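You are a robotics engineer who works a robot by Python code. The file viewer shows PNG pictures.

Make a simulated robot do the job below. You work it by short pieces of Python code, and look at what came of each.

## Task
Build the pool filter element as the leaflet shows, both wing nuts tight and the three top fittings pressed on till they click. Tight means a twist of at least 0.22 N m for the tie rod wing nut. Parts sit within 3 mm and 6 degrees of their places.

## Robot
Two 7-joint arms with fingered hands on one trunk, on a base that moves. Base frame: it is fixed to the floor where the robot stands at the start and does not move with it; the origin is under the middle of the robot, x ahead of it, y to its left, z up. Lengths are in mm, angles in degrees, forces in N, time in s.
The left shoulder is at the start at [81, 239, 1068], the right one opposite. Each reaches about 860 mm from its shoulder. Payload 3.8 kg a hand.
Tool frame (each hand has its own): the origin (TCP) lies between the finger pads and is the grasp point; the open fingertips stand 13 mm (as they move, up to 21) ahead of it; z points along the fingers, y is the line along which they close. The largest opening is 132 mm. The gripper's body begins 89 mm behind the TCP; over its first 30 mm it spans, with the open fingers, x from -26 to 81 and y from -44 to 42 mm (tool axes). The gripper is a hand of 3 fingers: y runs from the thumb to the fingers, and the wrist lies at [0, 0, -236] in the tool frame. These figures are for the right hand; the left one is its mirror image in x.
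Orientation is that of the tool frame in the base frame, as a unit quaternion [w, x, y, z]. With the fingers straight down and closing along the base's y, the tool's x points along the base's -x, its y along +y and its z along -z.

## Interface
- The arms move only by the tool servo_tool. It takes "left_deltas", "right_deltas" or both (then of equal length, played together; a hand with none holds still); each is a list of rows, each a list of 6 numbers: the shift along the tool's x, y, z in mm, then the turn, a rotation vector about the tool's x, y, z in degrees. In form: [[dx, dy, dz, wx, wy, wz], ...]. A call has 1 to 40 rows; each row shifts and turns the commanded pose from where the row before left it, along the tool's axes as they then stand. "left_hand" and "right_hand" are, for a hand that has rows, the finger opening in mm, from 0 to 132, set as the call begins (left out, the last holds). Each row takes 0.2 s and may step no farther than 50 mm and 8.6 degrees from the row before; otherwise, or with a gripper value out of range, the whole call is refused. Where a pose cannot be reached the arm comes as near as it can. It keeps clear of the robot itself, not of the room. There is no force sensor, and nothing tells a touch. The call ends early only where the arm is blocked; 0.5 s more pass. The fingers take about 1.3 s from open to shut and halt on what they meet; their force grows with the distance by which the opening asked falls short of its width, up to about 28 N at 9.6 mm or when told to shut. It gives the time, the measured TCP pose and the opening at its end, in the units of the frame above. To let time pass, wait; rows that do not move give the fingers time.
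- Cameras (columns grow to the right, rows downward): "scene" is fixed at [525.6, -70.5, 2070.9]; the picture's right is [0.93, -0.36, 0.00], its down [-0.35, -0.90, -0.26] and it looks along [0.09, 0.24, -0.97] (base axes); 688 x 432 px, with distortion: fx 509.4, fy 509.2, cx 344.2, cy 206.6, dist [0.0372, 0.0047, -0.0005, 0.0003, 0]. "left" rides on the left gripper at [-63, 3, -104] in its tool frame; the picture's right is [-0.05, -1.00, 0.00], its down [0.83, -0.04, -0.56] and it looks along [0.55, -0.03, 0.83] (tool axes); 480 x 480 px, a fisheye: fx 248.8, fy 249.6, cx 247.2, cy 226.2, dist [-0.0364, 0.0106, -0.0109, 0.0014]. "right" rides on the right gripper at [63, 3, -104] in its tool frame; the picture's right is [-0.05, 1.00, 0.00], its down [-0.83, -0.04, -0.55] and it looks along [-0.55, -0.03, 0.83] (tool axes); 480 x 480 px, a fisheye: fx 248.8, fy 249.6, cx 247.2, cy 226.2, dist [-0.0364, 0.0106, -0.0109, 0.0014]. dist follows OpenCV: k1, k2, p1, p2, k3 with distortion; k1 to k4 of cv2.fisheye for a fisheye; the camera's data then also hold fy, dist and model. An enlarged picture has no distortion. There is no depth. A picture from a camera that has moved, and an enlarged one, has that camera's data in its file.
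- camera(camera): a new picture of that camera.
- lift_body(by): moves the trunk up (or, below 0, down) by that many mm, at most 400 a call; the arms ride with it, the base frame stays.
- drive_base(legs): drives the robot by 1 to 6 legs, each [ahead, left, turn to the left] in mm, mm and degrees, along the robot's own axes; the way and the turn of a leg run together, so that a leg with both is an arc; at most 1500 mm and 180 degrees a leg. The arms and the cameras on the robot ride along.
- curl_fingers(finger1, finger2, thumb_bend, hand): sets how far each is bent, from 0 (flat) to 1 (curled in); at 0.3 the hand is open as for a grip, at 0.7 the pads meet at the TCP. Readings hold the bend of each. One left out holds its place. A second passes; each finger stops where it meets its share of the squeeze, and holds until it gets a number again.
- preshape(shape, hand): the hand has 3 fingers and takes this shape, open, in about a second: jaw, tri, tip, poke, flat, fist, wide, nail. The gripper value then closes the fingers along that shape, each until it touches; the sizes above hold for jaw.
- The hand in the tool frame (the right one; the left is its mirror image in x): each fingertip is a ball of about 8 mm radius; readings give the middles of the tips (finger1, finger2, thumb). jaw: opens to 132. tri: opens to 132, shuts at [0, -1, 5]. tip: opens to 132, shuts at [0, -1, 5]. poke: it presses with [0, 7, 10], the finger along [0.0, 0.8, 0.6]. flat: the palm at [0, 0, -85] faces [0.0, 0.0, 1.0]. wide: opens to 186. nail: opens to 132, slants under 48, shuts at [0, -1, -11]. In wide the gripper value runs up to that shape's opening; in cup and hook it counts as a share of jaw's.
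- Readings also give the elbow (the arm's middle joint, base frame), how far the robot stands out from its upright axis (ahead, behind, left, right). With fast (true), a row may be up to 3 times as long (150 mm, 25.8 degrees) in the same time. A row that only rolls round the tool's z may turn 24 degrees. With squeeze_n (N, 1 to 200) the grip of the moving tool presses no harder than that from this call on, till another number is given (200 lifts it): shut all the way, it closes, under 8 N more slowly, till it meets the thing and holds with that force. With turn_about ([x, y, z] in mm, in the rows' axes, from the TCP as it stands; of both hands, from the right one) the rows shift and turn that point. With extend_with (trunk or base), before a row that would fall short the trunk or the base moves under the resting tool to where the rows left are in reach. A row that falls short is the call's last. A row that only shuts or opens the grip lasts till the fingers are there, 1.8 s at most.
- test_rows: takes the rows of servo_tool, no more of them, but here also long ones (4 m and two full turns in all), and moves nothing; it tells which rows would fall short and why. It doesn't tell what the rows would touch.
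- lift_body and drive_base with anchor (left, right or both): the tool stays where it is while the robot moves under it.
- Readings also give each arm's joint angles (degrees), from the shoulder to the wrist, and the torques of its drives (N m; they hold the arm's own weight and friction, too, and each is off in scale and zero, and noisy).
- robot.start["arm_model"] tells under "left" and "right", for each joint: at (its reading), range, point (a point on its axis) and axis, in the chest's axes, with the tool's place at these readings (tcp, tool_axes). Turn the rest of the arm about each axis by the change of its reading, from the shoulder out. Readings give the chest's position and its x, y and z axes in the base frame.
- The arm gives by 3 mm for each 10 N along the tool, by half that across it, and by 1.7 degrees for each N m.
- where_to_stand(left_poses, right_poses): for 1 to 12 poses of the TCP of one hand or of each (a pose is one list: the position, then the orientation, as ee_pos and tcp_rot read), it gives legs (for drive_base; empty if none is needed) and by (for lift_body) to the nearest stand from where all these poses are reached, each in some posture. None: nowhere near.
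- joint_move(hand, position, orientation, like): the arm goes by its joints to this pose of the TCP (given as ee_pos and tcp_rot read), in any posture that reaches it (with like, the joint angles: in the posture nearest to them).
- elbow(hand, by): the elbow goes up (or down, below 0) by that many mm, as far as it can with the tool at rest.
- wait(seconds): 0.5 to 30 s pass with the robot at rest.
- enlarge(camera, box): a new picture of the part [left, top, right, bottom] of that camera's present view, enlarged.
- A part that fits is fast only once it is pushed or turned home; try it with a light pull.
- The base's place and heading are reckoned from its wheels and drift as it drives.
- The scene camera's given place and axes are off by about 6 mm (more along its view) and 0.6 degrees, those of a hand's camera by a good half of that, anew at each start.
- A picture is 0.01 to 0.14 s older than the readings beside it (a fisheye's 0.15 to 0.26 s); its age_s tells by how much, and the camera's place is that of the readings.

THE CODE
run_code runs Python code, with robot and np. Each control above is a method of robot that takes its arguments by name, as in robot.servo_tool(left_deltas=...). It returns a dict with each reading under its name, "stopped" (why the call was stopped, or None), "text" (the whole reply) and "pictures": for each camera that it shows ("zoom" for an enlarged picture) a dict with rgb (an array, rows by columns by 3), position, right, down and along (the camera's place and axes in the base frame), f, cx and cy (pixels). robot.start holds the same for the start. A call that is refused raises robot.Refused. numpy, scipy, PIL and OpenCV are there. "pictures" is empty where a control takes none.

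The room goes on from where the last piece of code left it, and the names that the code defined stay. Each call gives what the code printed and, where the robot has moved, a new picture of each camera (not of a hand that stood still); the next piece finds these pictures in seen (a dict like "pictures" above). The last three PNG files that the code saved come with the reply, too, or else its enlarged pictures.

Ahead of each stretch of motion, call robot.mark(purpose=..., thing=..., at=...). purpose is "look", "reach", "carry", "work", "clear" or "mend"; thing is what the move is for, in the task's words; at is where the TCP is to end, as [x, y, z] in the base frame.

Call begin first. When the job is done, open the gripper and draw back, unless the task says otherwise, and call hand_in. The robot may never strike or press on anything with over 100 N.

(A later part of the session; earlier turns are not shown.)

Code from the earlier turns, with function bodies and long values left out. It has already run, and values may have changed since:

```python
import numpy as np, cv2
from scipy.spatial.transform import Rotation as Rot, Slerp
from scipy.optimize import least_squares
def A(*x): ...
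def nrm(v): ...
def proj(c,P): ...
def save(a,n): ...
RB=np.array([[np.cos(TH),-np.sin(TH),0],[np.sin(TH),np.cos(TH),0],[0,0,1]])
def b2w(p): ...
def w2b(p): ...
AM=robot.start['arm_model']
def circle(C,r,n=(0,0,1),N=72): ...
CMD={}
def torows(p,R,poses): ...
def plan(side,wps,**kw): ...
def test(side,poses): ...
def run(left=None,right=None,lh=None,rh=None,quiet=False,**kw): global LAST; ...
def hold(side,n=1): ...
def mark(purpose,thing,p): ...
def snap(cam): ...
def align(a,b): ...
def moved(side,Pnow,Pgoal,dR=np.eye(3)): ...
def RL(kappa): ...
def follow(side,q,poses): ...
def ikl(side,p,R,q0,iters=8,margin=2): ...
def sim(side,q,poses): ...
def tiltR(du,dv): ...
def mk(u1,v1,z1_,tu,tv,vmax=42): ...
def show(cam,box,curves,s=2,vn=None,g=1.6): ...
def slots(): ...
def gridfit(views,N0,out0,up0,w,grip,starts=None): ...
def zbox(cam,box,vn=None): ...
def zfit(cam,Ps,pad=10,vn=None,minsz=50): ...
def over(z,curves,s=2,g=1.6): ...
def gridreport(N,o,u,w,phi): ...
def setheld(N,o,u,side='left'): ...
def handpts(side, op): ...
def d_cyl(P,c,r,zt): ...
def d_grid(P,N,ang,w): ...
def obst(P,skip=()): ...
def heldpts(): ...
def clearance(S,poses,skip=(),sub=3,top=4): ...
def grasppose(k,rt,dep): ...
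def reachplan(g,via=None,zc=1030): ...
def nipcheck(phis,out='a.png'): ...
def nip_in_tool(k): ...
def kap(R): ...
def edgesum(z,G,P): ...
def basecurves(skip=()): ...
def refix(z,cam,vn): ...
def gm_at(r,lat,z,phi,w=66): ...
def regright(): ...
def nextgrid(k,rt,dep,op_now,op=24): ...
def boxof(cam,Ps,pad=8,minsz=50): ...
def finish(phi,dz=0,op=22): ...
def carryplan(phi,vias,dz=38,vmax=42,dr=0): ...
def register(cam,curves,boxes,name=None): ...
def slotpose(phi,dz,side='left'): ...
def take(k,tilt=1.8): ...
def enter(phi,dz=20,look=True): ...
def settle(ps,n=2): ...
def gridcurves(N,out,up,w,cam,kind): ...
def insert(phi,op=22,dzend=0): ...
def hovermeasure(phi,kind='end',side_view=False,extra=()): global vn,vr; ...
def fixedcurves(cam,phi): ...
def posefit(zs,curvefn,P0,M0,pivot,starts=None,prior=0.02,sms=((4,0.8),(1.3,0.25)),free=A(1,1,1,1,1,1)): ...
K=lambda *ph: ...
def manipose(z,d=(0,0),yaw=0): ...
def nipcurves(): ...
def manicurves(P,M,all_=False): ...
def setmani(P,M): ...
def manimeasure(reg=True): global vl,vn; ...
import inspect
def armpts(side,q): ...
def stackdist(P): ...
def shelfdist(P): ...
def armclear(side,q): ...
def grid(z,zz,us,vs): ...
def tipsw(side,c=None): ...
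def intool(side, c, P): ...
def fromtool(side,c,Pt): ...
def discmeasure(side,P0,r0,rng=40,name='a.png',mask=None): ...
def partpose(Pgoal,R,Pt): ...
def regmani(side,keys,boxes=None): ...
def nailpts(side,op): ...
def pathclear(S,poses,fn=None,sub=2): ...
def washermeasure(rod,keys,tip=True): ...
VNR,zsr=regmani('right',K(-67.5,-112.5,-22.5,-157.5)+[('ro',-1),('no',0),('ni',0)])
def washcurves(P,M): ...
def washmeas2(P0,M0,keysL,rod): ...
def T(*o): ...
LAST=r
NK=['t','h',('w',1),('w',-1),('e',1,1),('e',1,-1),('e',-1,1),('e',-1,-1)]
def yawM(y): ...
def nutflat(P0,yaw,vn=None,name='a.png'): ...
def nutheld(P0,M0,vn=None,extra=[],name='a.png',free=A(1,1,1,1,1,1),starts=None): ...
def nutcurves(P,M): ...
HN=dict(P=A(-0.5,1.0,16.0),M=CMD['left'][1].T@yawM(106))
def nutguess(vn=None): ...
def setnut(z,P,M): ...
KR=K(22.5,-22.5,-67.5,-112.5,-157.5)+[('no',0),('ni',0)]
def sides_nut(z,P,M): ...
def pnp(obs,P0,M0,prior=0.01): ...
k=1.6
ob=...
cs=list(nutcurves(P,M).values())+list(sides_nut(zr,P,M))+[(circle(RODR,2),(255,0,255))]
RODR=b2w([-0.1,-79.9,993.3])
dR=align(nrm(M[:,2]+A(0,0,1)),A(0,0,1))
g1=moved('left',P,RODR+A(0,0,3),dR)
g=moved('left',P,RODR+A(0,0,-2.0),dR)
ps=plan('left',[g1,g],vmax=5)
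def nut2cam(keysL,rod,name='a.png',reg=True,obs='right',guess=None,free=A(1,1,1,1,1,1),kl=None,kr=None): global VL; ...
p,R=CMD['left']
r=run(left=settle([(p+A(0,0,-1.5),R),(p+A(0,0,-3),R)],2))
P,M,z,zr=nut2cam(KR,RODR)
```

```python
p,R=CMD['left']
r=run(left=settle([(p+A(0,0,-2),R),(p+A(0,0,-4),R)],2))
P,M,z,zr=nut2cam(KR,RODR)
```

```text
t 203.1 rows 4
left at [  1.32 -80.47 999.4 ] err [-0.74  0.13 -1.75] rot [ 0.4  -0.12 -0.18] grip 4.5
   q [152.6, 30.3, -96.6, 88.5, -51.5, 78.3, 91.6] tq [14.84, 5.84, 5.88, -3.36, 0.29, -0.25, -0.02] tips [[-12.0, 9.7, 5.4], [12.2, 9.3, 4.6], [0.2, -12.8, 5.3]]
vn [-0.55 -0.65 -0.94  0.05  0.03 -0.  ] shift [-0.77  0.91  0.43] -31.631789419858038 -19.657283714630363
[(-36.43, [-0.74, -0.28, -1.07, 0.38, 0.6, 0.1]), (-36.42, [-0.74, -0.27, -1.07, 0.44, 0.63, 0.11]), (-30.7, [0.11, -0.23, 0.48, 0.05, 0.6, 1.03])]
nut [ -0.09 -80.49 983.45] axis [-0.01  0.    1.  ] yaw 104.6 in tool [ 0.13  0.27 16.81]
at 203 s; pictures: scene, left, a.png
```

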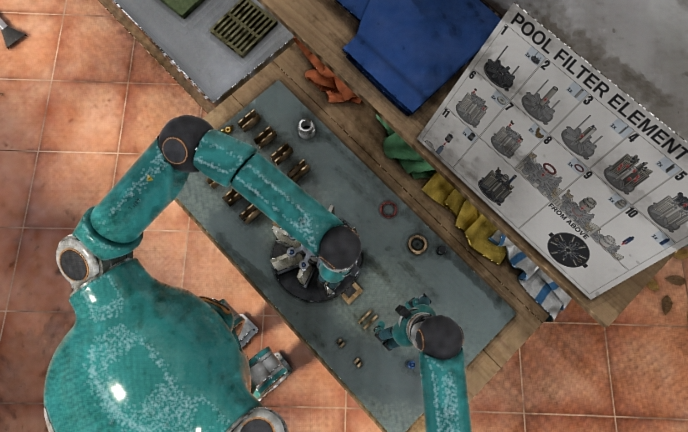

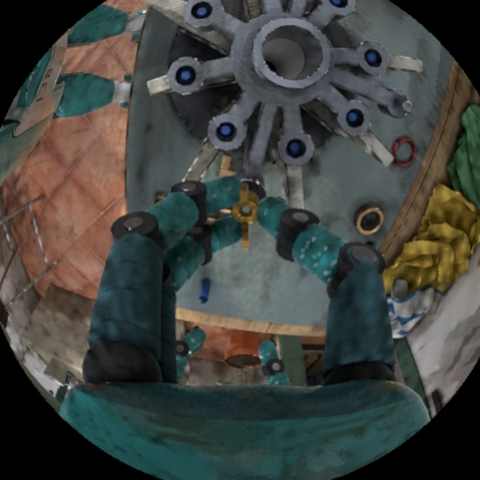

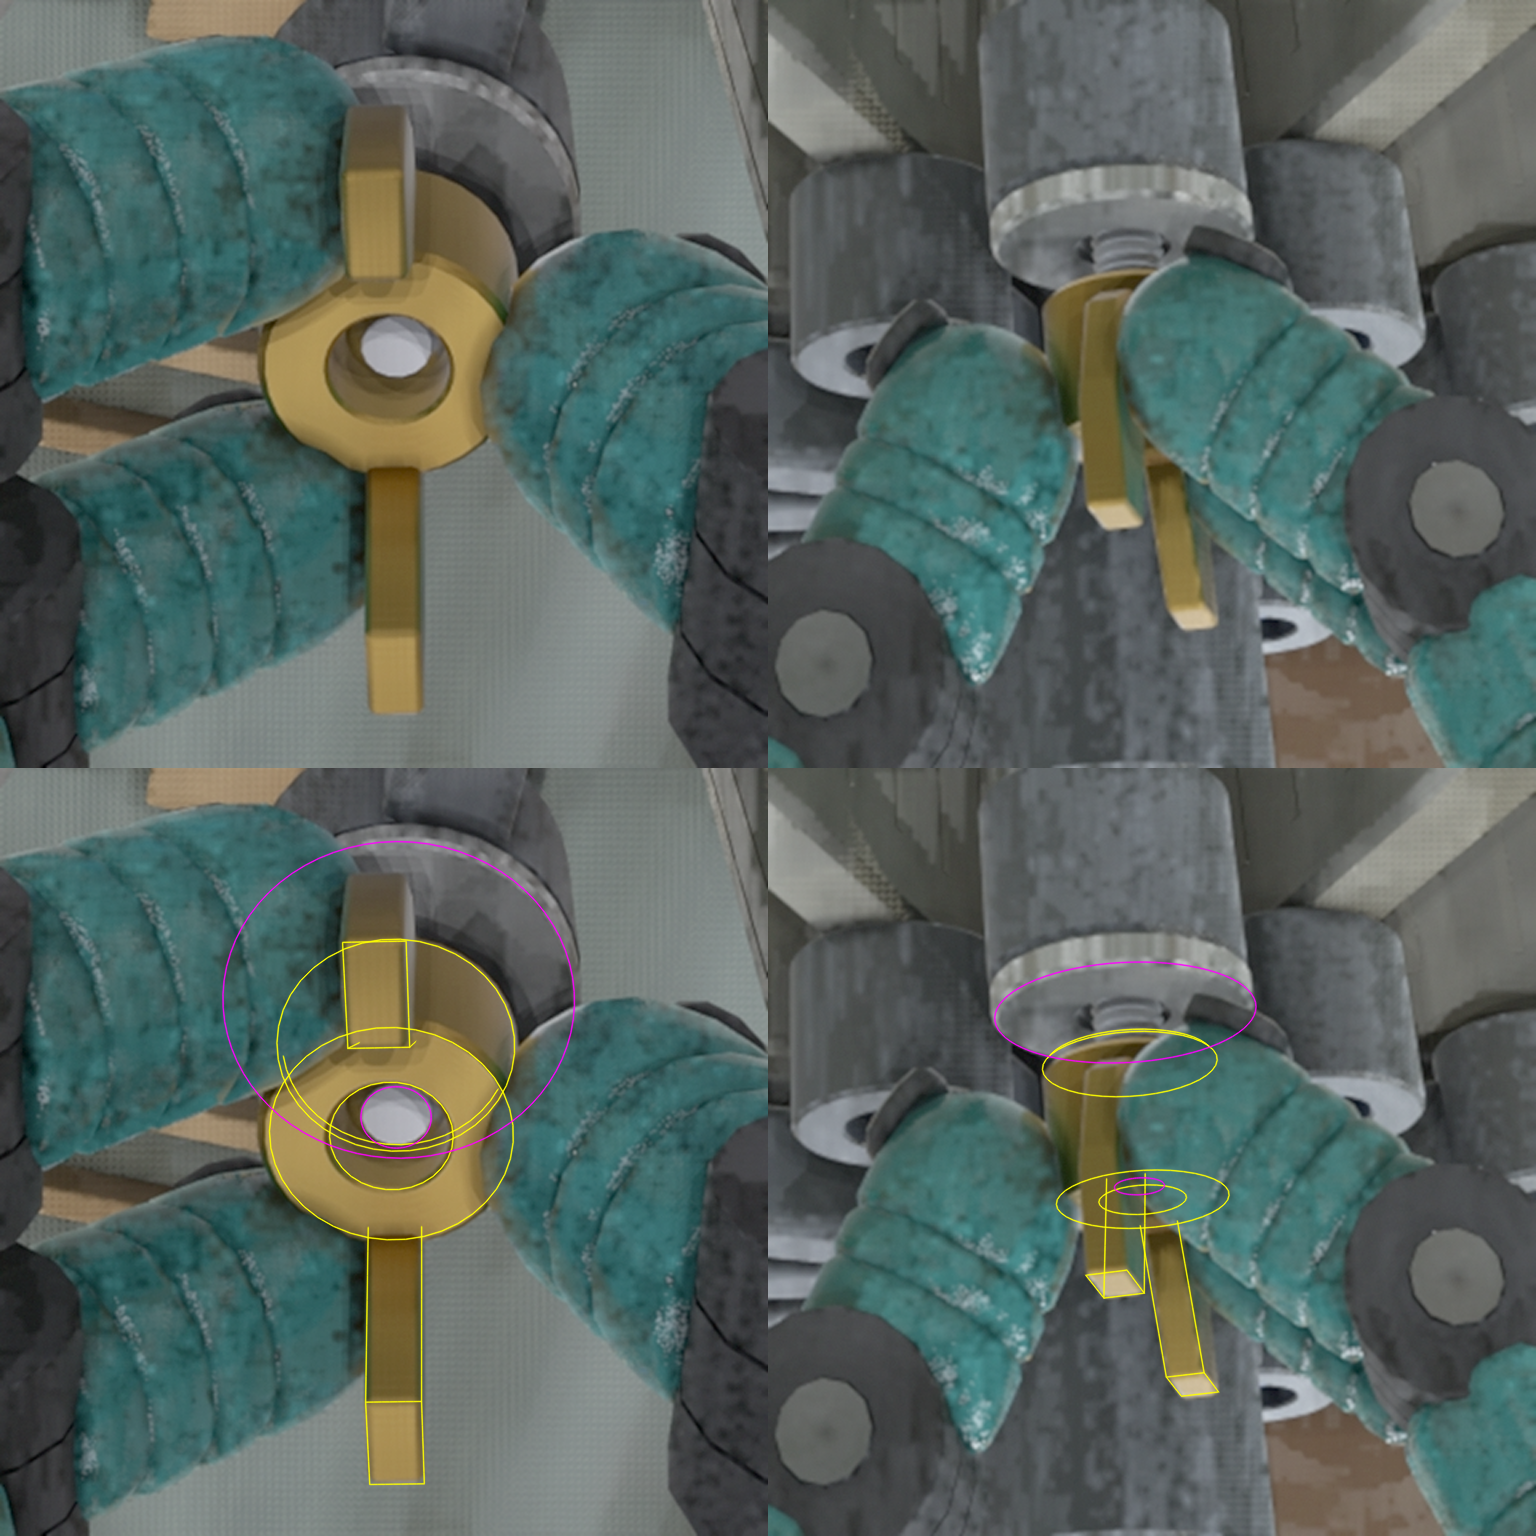

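```python
HN['P']=A(0.0,0.4,16.5)
p,R=CMD['left']; AX=p+R@HN['P']; print('axis cmd',w2b(AX),kap(R))
KAP=dict(left=kap(R))
def rollposes(k0,k1,z0,z1,step=21,ease=True,ax=None,off=None):
    ax=AX if ax is None else ax; off=HN['P'] if off is None else off
    n=int(np.ceil(abs(k1-k0)/step))
    if ease and n>=3:
        w=np.ones(n+2); w[0]=w[-1]=0.35; w[1]=w[-2]=0.75
        while abs(k1-k0)/w.sum()>step: w=np.insert(w,2,1.0)
        while len(w)>5 and abs(k1-k0)/(w.sum()-1)<=step: w=np.delete(w,2)
    else: w=np.ones(max(n,1))
    s=np.cumsum(w)/w.sum(); out=[]
    for t in s:
        Rk=RL(k0+(k1-k0)*t); out.append((A(ax[0],ax[1],z0+(z1-z0)*t)-Rk@off,Rk))
    return out
k0=KAP['left']; z0=AX[2]-1.0
first=[(A(AX[0],AX[1],z0)-RL(k0-4)@HN['P'],RL(k0-4))]
ps=first+rollposes(k0-4,k0-250,z0,z0-0.9)
qL=A(LAST['left_joint angles']); qs,em=sim('left',qL,ps); print(len(ps),qs[-1].round(),em)
print(pathclear(handpts('left',8),ps))
t=test('left',ps)
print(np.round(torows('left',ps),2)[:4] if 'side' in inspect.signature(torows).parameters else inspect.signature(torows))
```

```text
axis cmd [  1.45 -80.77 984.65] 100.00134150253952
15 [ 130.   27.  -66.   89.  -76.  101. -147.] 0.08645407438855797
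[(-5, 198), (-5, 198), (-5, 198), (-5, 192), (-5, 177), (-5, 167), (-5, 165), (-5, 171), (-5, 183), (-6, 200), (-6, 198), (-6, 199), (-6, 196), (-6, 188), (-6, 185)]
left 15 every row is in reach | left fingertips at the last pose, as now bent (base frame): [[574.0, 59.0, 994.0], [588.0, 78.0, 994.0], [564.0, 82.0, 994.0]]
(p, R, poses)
at 203 s; pictures: scene
```

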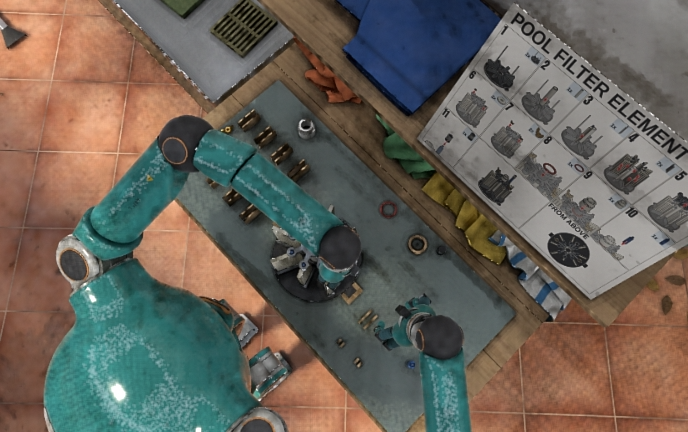

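```python
mark('work','wing nut',ps[-1][0])
def rows_of(side,ps):
    rows=A(torows(*CMD[side],ps),) if False else np.array(torows(*CMD[side],ps),float); return rows
print(np.round(rows_of('left',ps),2)[:5])
try:
    r=run(left=settle(ps,2),lh=0,squeeze_n=11)
    KAP['left']=k0-250
except robot.Refused as e: print('refused',e)
```

```text
[[ 0.08  0.22  1.    0.8  -0.22  4.  ]
 [ 0.05  0.    0.03  0.    0.    7.06]
 [ 0.1   0.01  0.06  0.    0.   15.12]
 [ 0.14  0.02  0.07  0.    0.   20.16]
 [ 0.14  0.02  0.07  0.    0.   20.16]]
t 206.6 rows 17
left at [  0.59 -79.09 999.3 ] err [-0.66  1.33  0.05] rot [ 0.36 -0.21 -0.22] grip 4.7
   q [130.9, 27.0, -66.2, 89.1, -75.2, 100.7, -146.9] tq [16.17, 3.34, 6.73, -1.48, -0.13, -0.99, -0.04] tips [[-12.1, 10.5, 4.7], [12.1, 7.3, 6.0], [-0.5, -12.5, 4.0]]
at 207 s; pictures: scene, left
```

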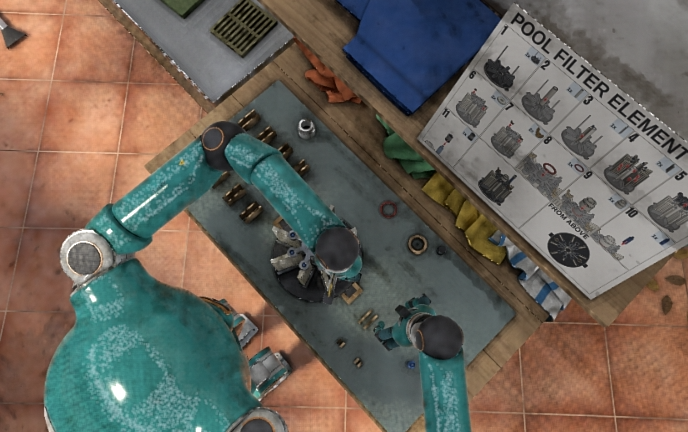

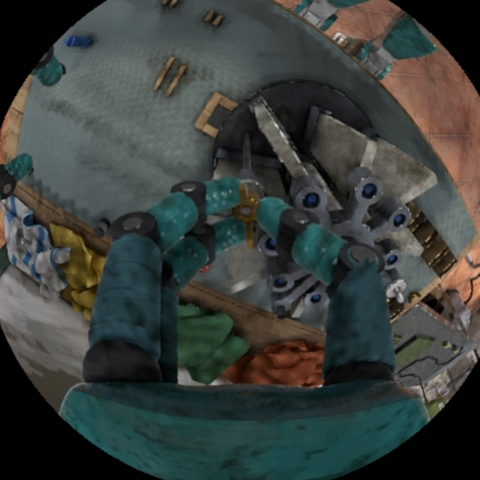

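```python
KR2=K(-112.5,-157.5,157.5)+[('so',-22.5),('si',-22.5)]
def nutonrod(rod,keysL,z0,yaw0,name='a.png',kr=None,reg=True):
    g=(A(rod[0],rod[1],z0),yawM(yaw0))
    return nut2cam(keysL,rod,name=name,guess=g,free=A(.3,.3,1,0,0,1),kr=kr,reg=reg)
P,M,z,zr=nutonrod(RODR,K(-112.5,-157.5,157.5),982.7,KAP['left']+5,kr=[('w',1),('w',-1)])
```

```text
vn [-0.05 -1.13  0.65  0.03  0.01 -0.14] shift [-0.46 -0.35 -1.17] -13.325934116667952 -7.80388758178402
[(-26.45, [-0.06, -0.34, -0.53, -0.0, 0.0, 4.44]), (-26.45, [-0.05, -0.34, -0.53, -0.0, -0.0, 4.44]), (-21.18, [-0.08, 0.06, -0.59, -0.0, -0.0, 1.39])]
nut [ -0.25 -79.59 982.17] axis [0. 0. 1.] yaw -140.6 in tool [-0.6  -0.07 15.83]
at 207 s; pictures: a.png
```

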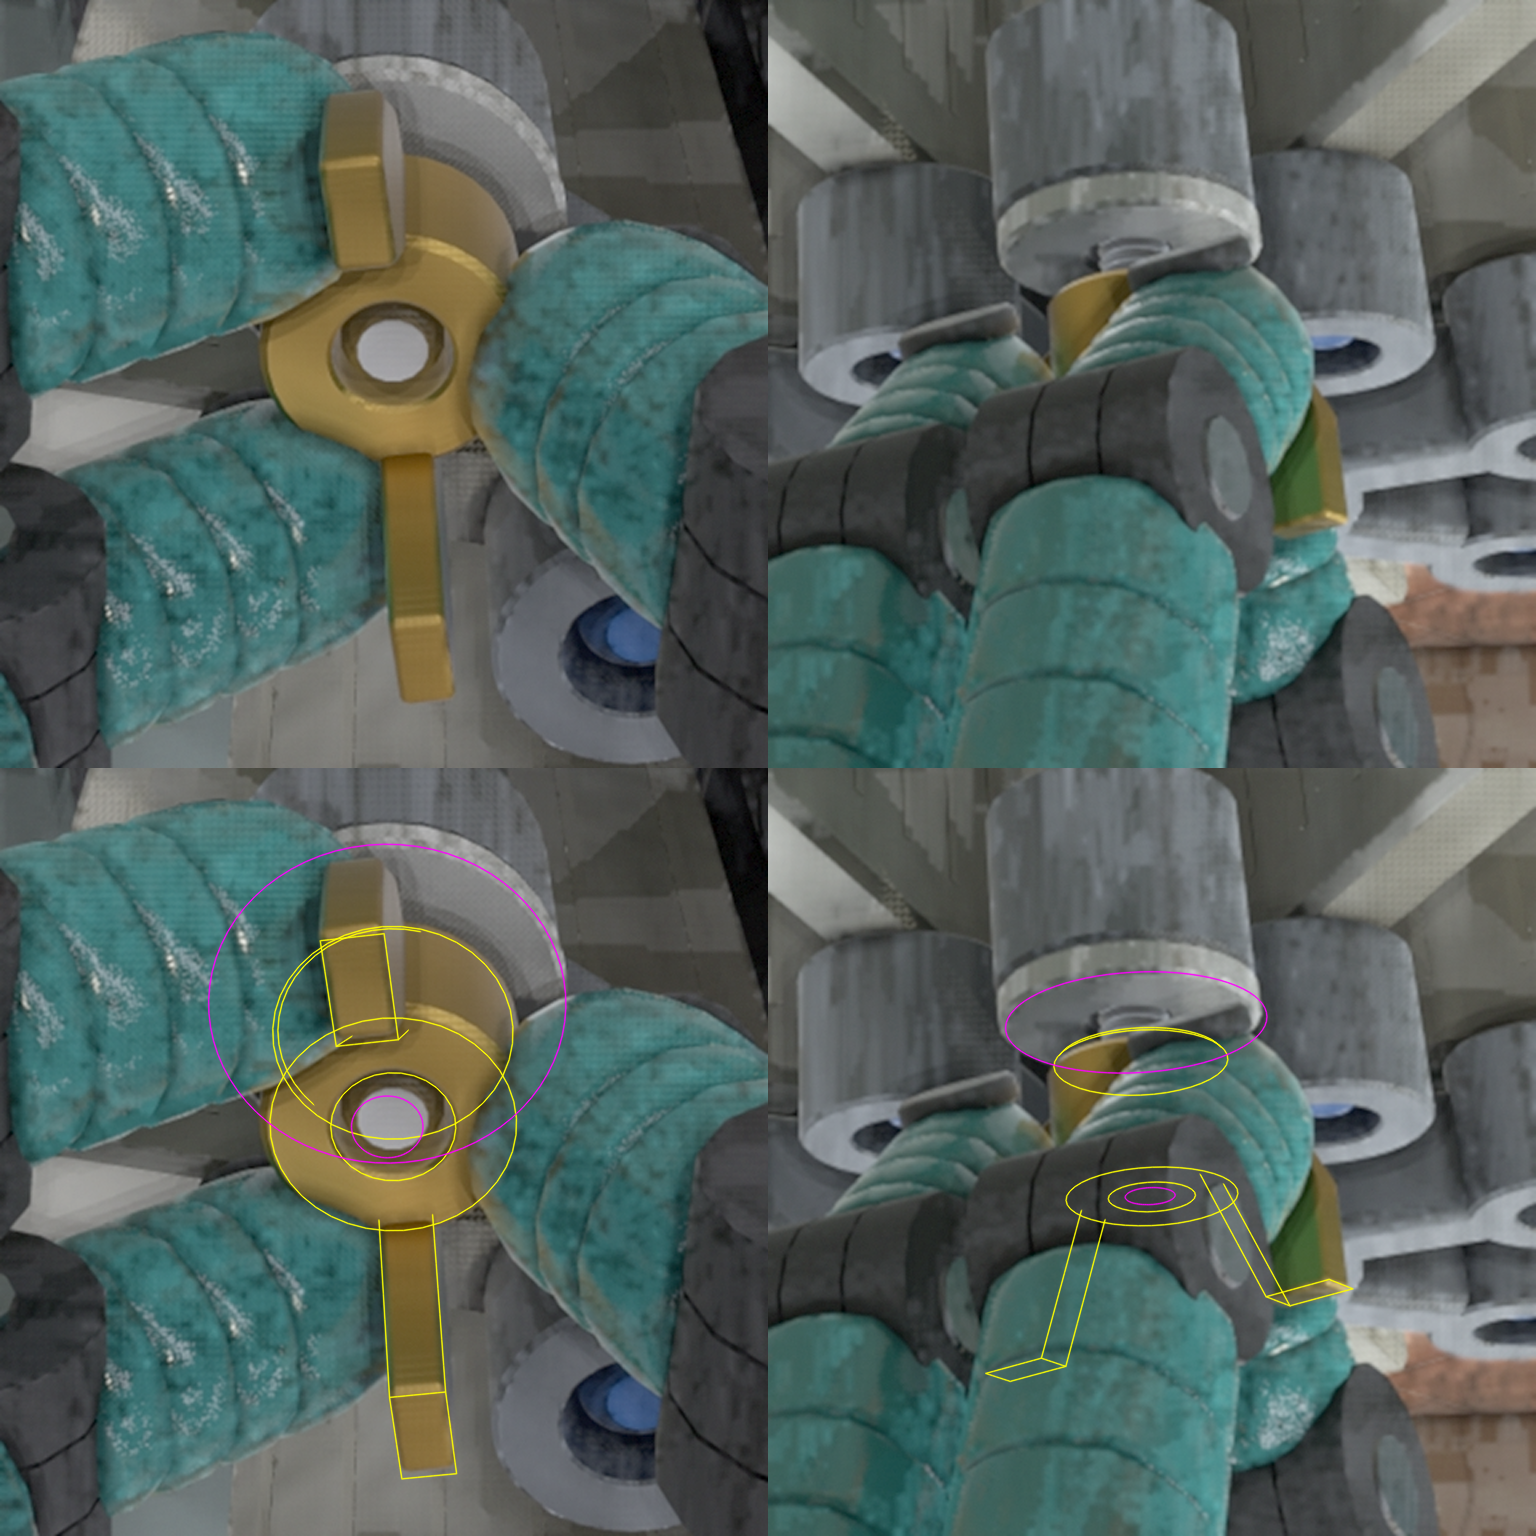

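```python
zc=CMD['left'][0][2]-HN['P'][2]; print(zc)
ps=rollposes(-150,-168,zc,zc-0.1,step=9,ease=False)
r=run(left=ps); KAP['left']=-168
zc-=0.1
AX=AX+RB@A(-0.4,0,0)
back=[CMD['left']]+rollposes(-168,175,zc,zc-0.3,step=23.5)
qL=A(LAST['left_joint angles']); qs,em=sim('left',qL,back); print(len(back),qs[-1].round(),em)
t=test('left',back)
```

```text
982.7532520212814
t 207.4 rows 2
left at [  0.92 -79.33 999.3 ] err [-0.44  1.04  0.15] rot [ 0.21 -0.25 -0.24] grip 4.7
   q [129.8, 26.4, -64.6, 89.0, -76.4, 102.0, -164.6] tq [15.5, 3.82, 7.18, -0.62, 0.38, -0.86, -0.1] tips [[-12.1, 10.5, 4.7], [12.1, 7.3, 6.0], [-0.5, -12.5, 4.0]]
18 [ 161.   28. -108.   89.  -42.   71.  160.] 0.025971485003589218
left 18 every row is in reach | left fingertips at the last pose, as now bent (base frame): [[565.0, 61.0, 994.0], [587.0, 71.0, 994.0], [570.0, 86.0, 995.0]]
at 207 s; pictures: scene, left
```

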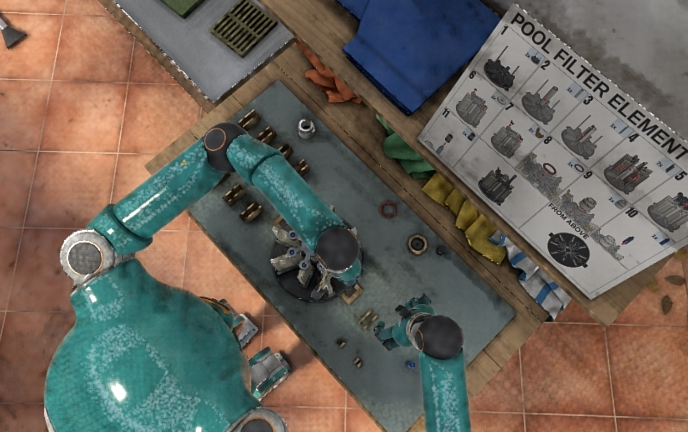

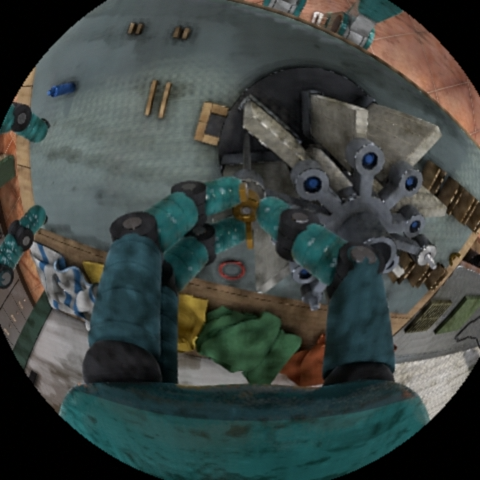

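```python
back=hold('left',2)+rollposes(-168,183,zc,zc-0.3,step=23.5)
qs,em=sim('left',qL,back); print(len(back),qs[-1].round(),em, AM['left']['range'])
r=run(left=settle(back,1),lh=40); KAP['left']=183; zc-=0.3
P,M,z,zr=nutonrod(RODR,K(-112.5,-157.5,157.5),982.2,201,kr=[('w',1),('w',-1)])
```

```text
19 [ 162.   28. -109.   89.  -40.   70.  167.] 0.02699757018711203 [[-66.0, 170.0], [-23.0, 147.0], [-147.0, 147.0], [2.0, 144.0], [-164.0, 164.0], [-115.0, 115.0], [-172.0, 172.0]]
t 212.4 rows 20
left at [ -0.62 -80.22 998.5 ] err [-1.65  0.15 -0.35] rot [ 0.23 -0.04  0.12] grip 40.5
   q [161.9, 28.4, -109.0, 89.2, -40.7, 70.4, 167.8] tq [13.47, 6.31, 4.01, -4.61, 0.0, 0.05, -0.04] tips [[-11.8, 27.5, 4.9], [12.3, 28.0, 5.1], [-0.7, -28.6, 4.1]]
vn [ 0.58  1.87  0.89 -0.05  0.01  0.04] shift [1.98 0.8  0.3 ] -8.164434988965509 -6.612568389162342
[(-15.72, [0.22, -0.37, -0.98, -0.0, 0.0, 5.19]), (-12.77, [0.19, -0.08, -0.67, -0.0, 0.0, 0.65]), (-12.77, [0.19, -0.08, -0.66, -0.0, -0.0, 0.65])]
nut [ -0.43 -79.63 981.22] axis [0. 0. 1.] yaw -153.8 in tool [-1.44 -0.13 19.44]
at 212 s; pictures: scene, left, a.png
```

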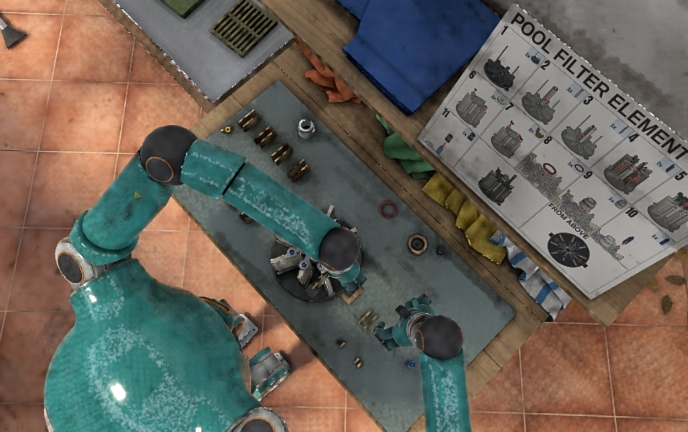

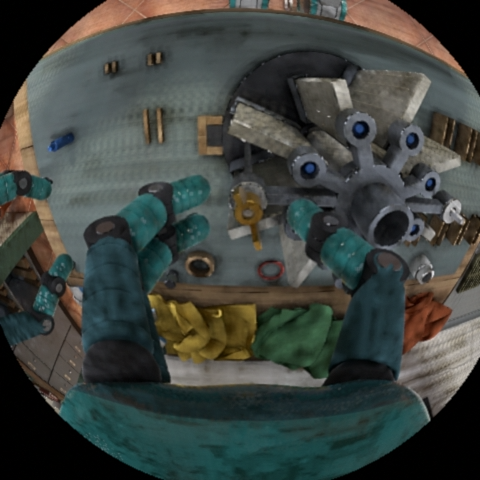

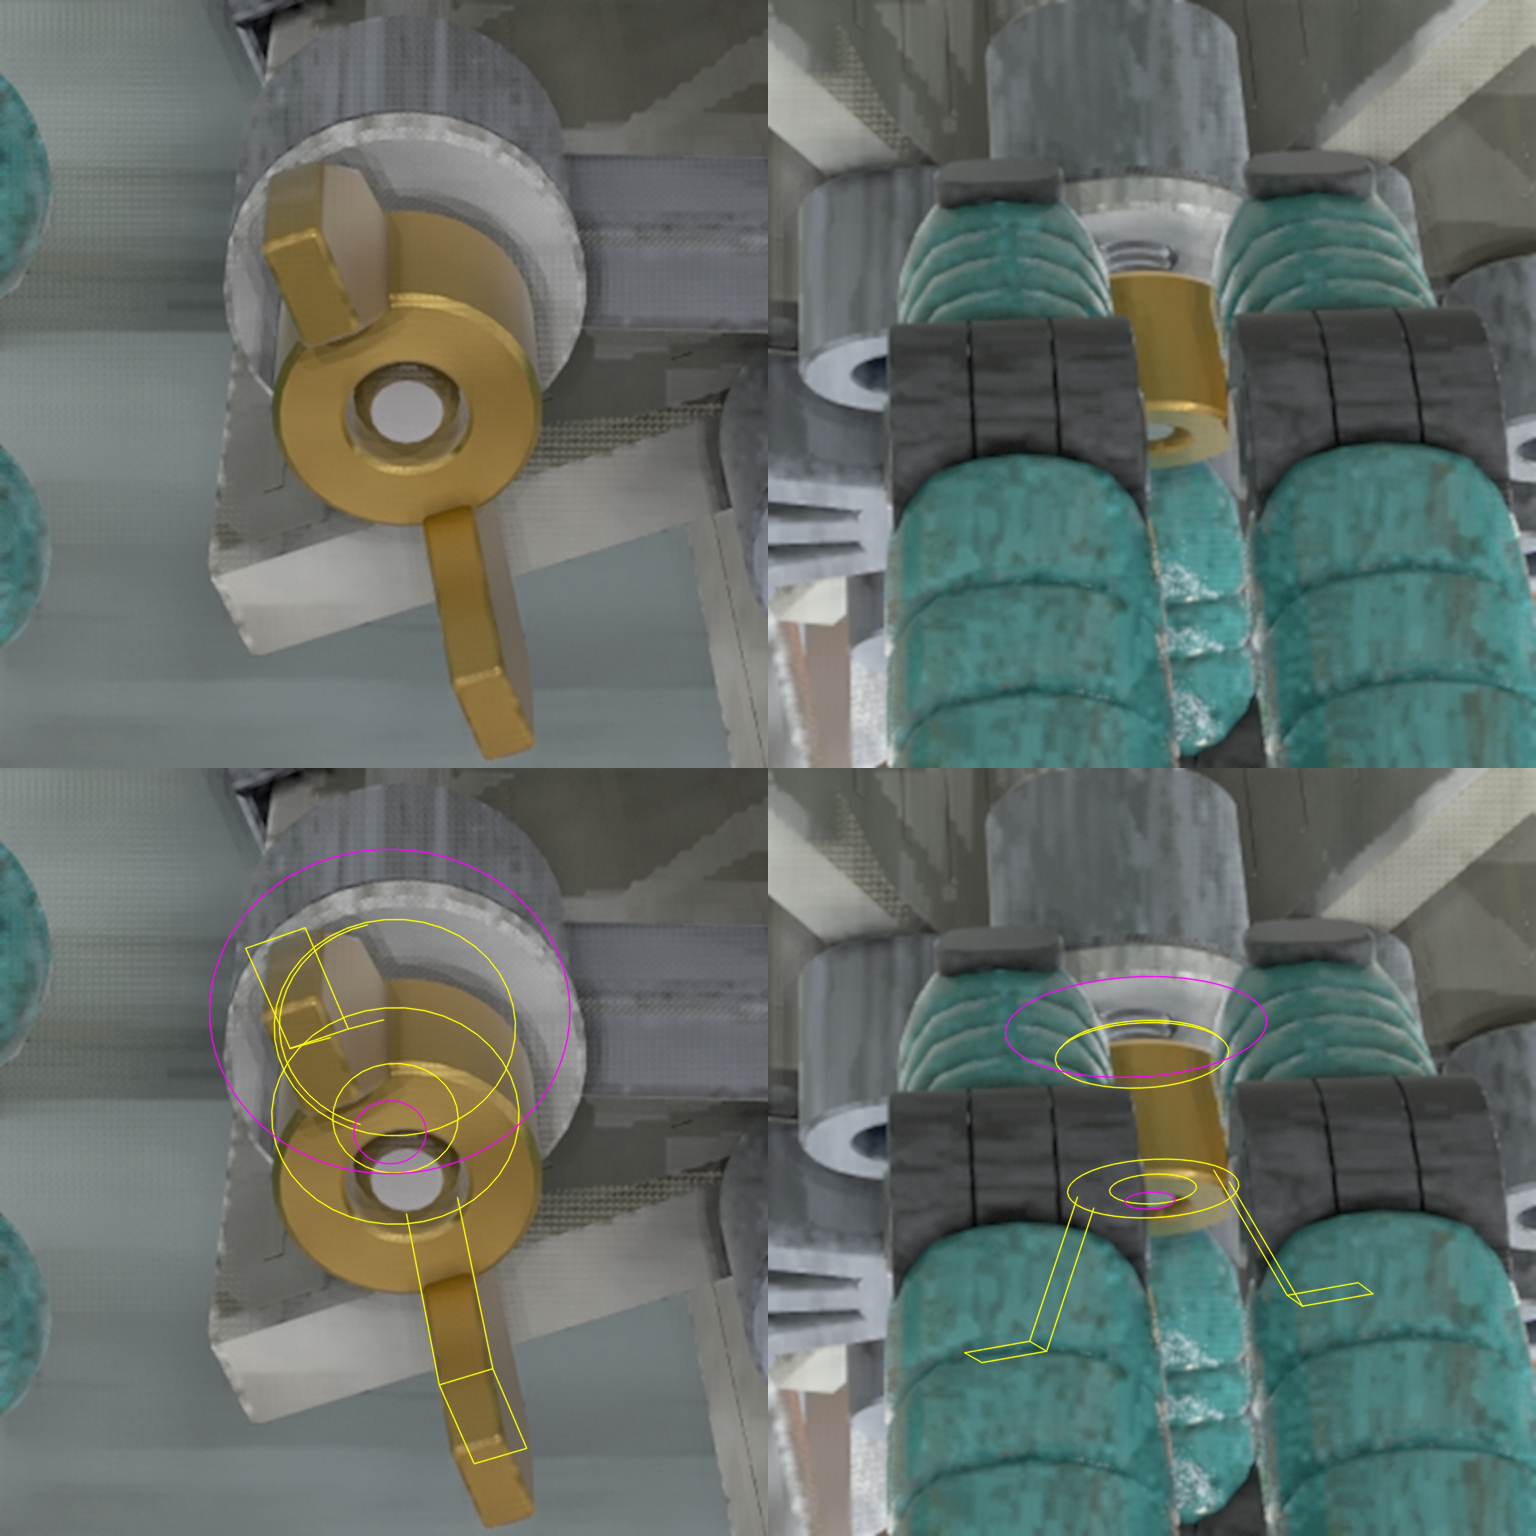

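```python
def gapview(rod,vn=None,name='a.png',obs='right'):
    snap(obs); zr=zfit(obs,[circle(A(rod[0],rod[1],976),14),circle(A(rod[0],rod[1],1003),18)],pad=1,vn=vn)
    snap('left'); z=zbox('left',[200,170,295,265])
    d=nrm((zr['position']-rod)*A(1,1,0)); s=np.cross(A(0,0,1),d)
    marks=[(np.linspace(A(rod[0],rod[1],979.3+k)+d*7.2-s*(1.5 if k%5 else 3),A(rod[0],rod[1],979.3+k)+d*7.2+s*(1.5 if k%5 else 3),3),(0,255,255)) for k in range(0,7)]
    save(np.hstack([over(z,[],2,1.5),over(zr,marks+[(circle(A(rod[0],rod[1],979.3),10.5),(255,0,255))],2,1.5)]),name)
    return z,zr
r=run(left=hold('left',3),lh=0,squeeze_n=11)
ps=rollposes(183,-168,zc,zc-1.4,step=22)
r=run(left=settle(ps,1)); KAP['left']=-168; zc-=1.4
z,zr=gapview(RODR,VNR)
```

```text
t 214.9 rows 3
left at [ -0.23 -80.05 998.3 ] err [-1.26  0.32 -0.55] rot [ 0.11 -0.02 -0.22] grip 7.8
   q [161.8, 28.4, -108.9, 89.2, -40.8, 70.5, 167.5] tq [13.57, 6.64, 4.22, -4.35, 0.21, 0.18, -0.06] tips [[-11.8, 12.5, 4.8], [11.9, 7.6, 5.2], [0.6, -14.0, 4.0]]
t 218.9 rows 19
left at [  0.65 -78.68 998.5 ] err [-0.31  1.69  1.05] rot [ 0.22 -0.13 -0.35] grip 6.4
   q [128.7, 26.0, -63.6, 89.1, -77.4, 102.7, -164.4] tq [16.46, 3.16, 6.79, -1.07, 0.12, -0.79, -0.07] tips [[-12.2, 10.5, 4.1], [12.4, 4.5, 4.4], [-0.1, -12.9, 3.9]]
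at 219 s; pictures: scene, left, a.png
```

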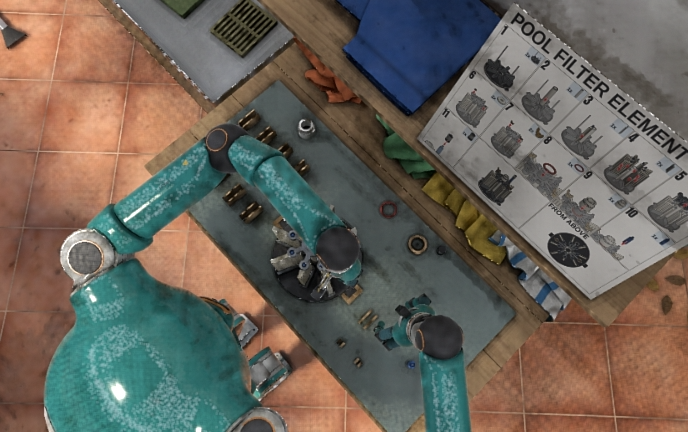

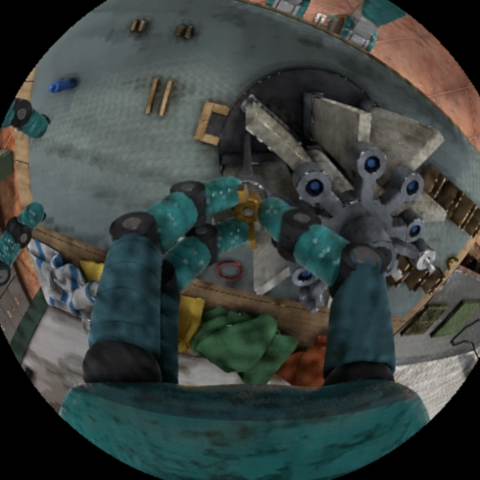

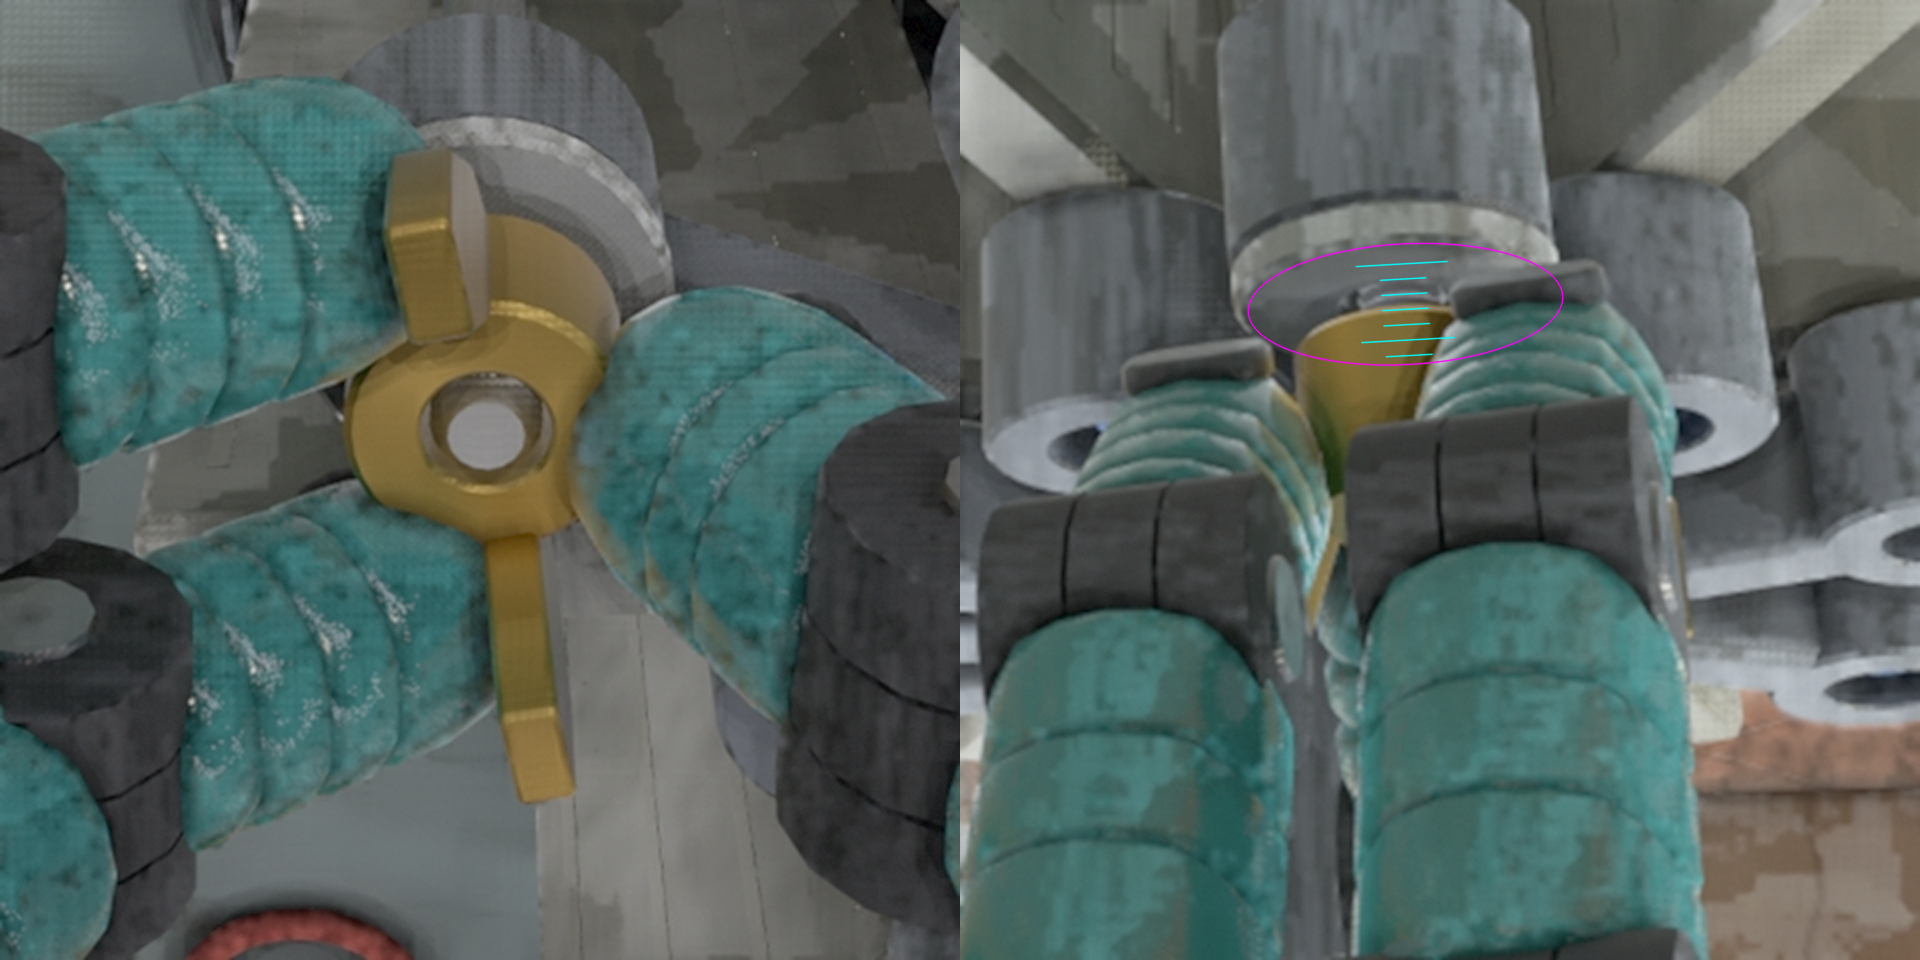

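```python
def cycle(k1=-168,k0=183,dz=1.0,sq=11,dzb=0.0,step=22):
    global zc
    back=hold('left',1)+rollposes(KAP['left'],k0,zc,zc+dzb,step=23.5); zc+=dzb
    run(left=back,lh=40,quiet=True); KAP['left']=k0
    run(left=hold('left',2),lh=0,squeeze_n=sq)
    ps=rollposes(k0,k1,zc,zc-dz,step=step)
    r=run(left=settle(ps,1)); KAP['left']=k1; zc-=dz
    return r
AX=AX+RB@A(-0.2,0.3,0)
r=cycle(dzb=0.3)
z,zr=gapview(RODR,VNR)
```

```text
t 225.8 rows 2
left at [  0.43 -81.08 996.2 ] err [-0.4  -1.01 -1.55] rot [ 0.23 -0.04 -0.1 ] grip 9.5
   q [161.1, 28.4, -107.9, 89.1, -42.0, 71.0, 168.6] tq [13.46, 6.1, 4.09, -4.4, 0.01, 0.11, -0.04] tips [[-11.5, 14.5, 4.4], [12.5, 8.4, 5.4], [0.1, -16.1, 3.4]]
t 229.8 rows 19
left at [  2.32 -78.82 994.8 ] err [ 1.56  1.25 -1.95] rot [-0.02 -0.23 -0.35] grip 6.7
   q [127.2, 25.8, -62.6, 89.6, -78.6, 103.1, -164.3] tq [15.44, 4.16, 6.79, -0.33, 0.27, -0.5, -0.06] tips [[-12.7, 10.2, 5.3], [12.2, 5.3, 4.1], [-0.5, -11.2, 3.5]]
at 230 s; pictures: scene, a.png
```

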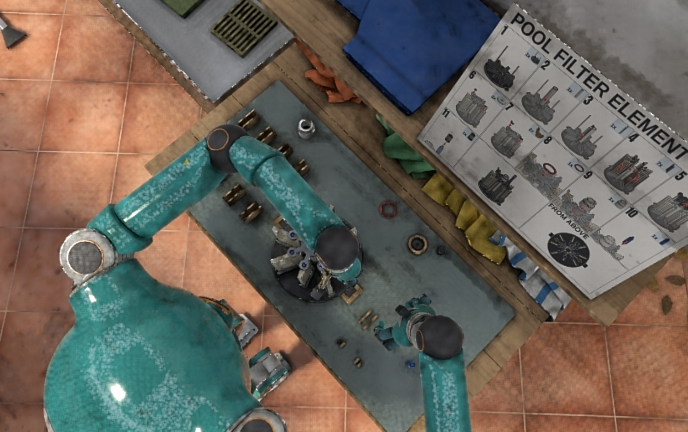

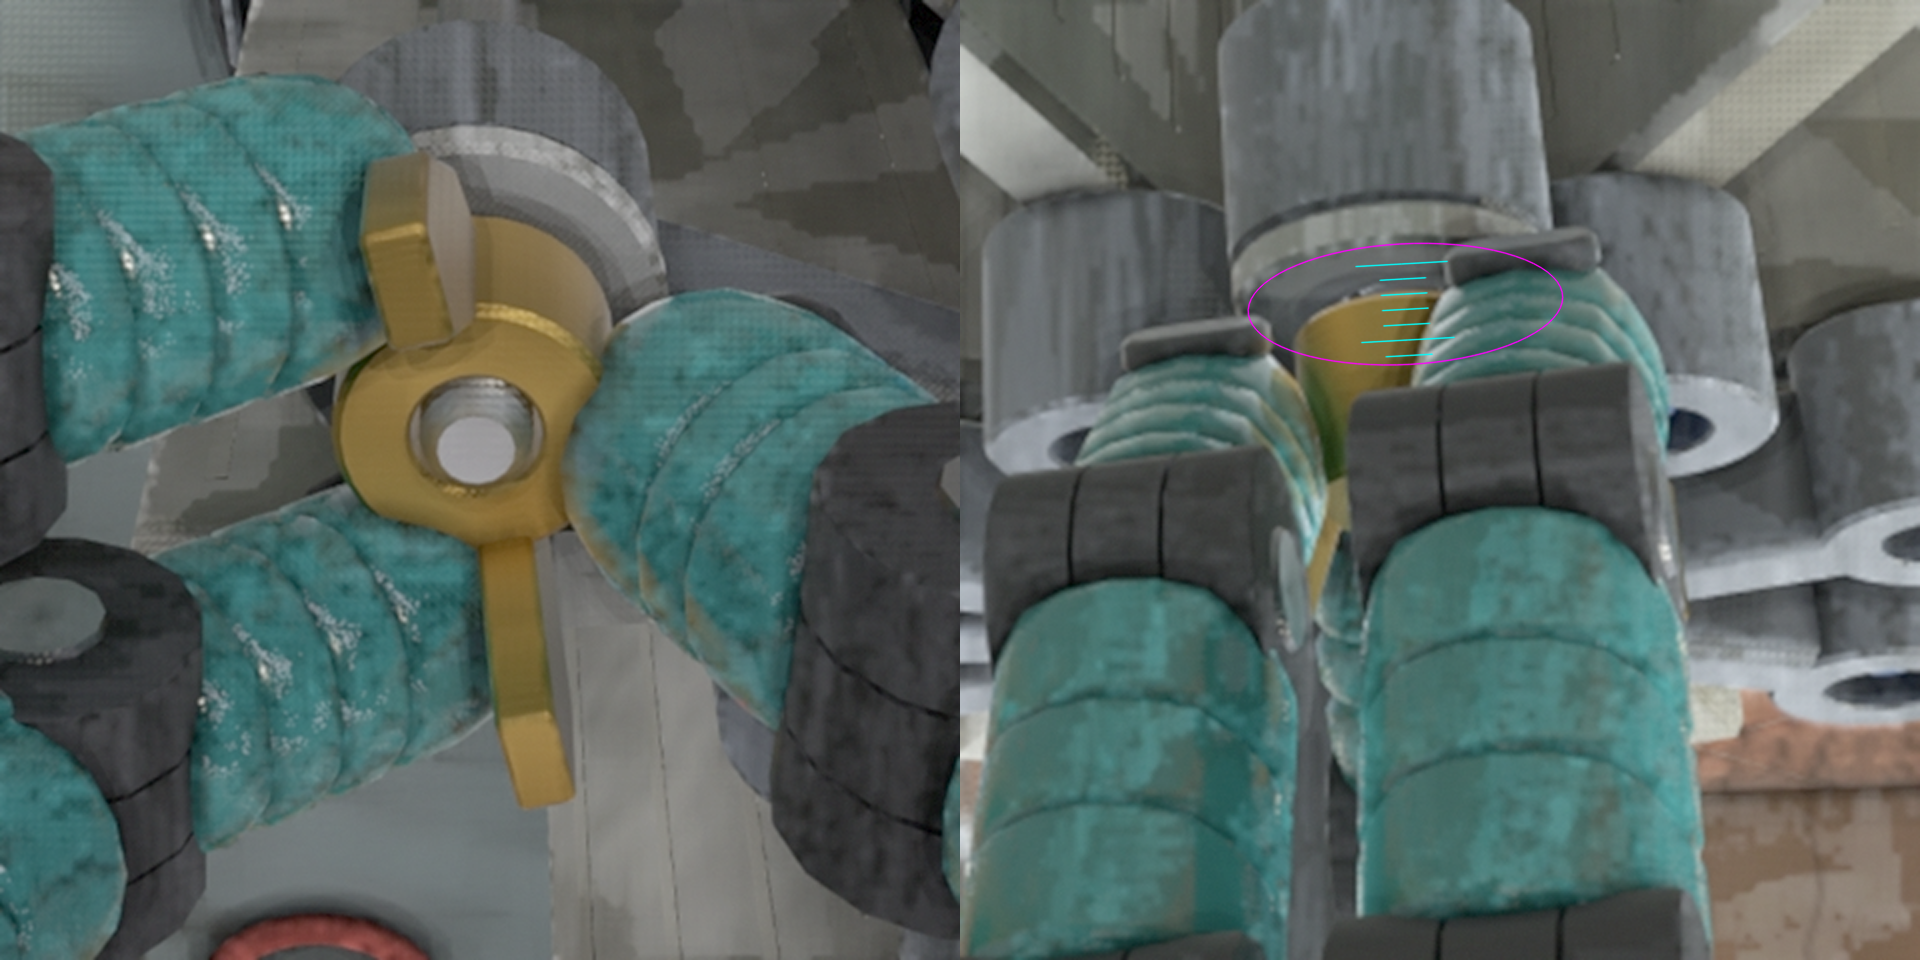

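```python
r=cycle(dzb=0.8,dz=0.9)
z,zr=gapview(RODR,VNR)
print(r['chest position'])
```

```text
t 236.8 rows 2
left at [  0.6  -79.85 997.1 ] err [-0.22  0.22 -0.45] rot [ 0.19 -0.26 -0.22] grip 6.2
   q [160.2, 29.0, -106.6, 89.5, -43.3, 71.5, 169.3] tq [13.34, 5.75, 4.13, -4.13, 0.01, 0.07, -0.03] tips [[-11.8, 15.1, 6.4], [11.8, 7.1, 6.7], [0.2, -14.3, 4.1]]
t 240.9 rows 19
left at [  2.39 -79.18 996.3 ] err [ 1.63  0.9  -0.35] rot [ 0.09 -0.24 -0.57] grip 6.1
   q [127.9, 25.9, -62.8, 89.4, -78.2, 103.3, -164.6] tq [16.53, 3.13, 6.77, -0.78, 0.27, -0.51, -0.09] tips [[-12.2, 12.2, 4.8], [11.4, 4.8, 3.7], [0.2, -11.2, 3.6]]
[198.2, 25.7, 1073.6]
at 241 s; pictures: scene, a.png
```

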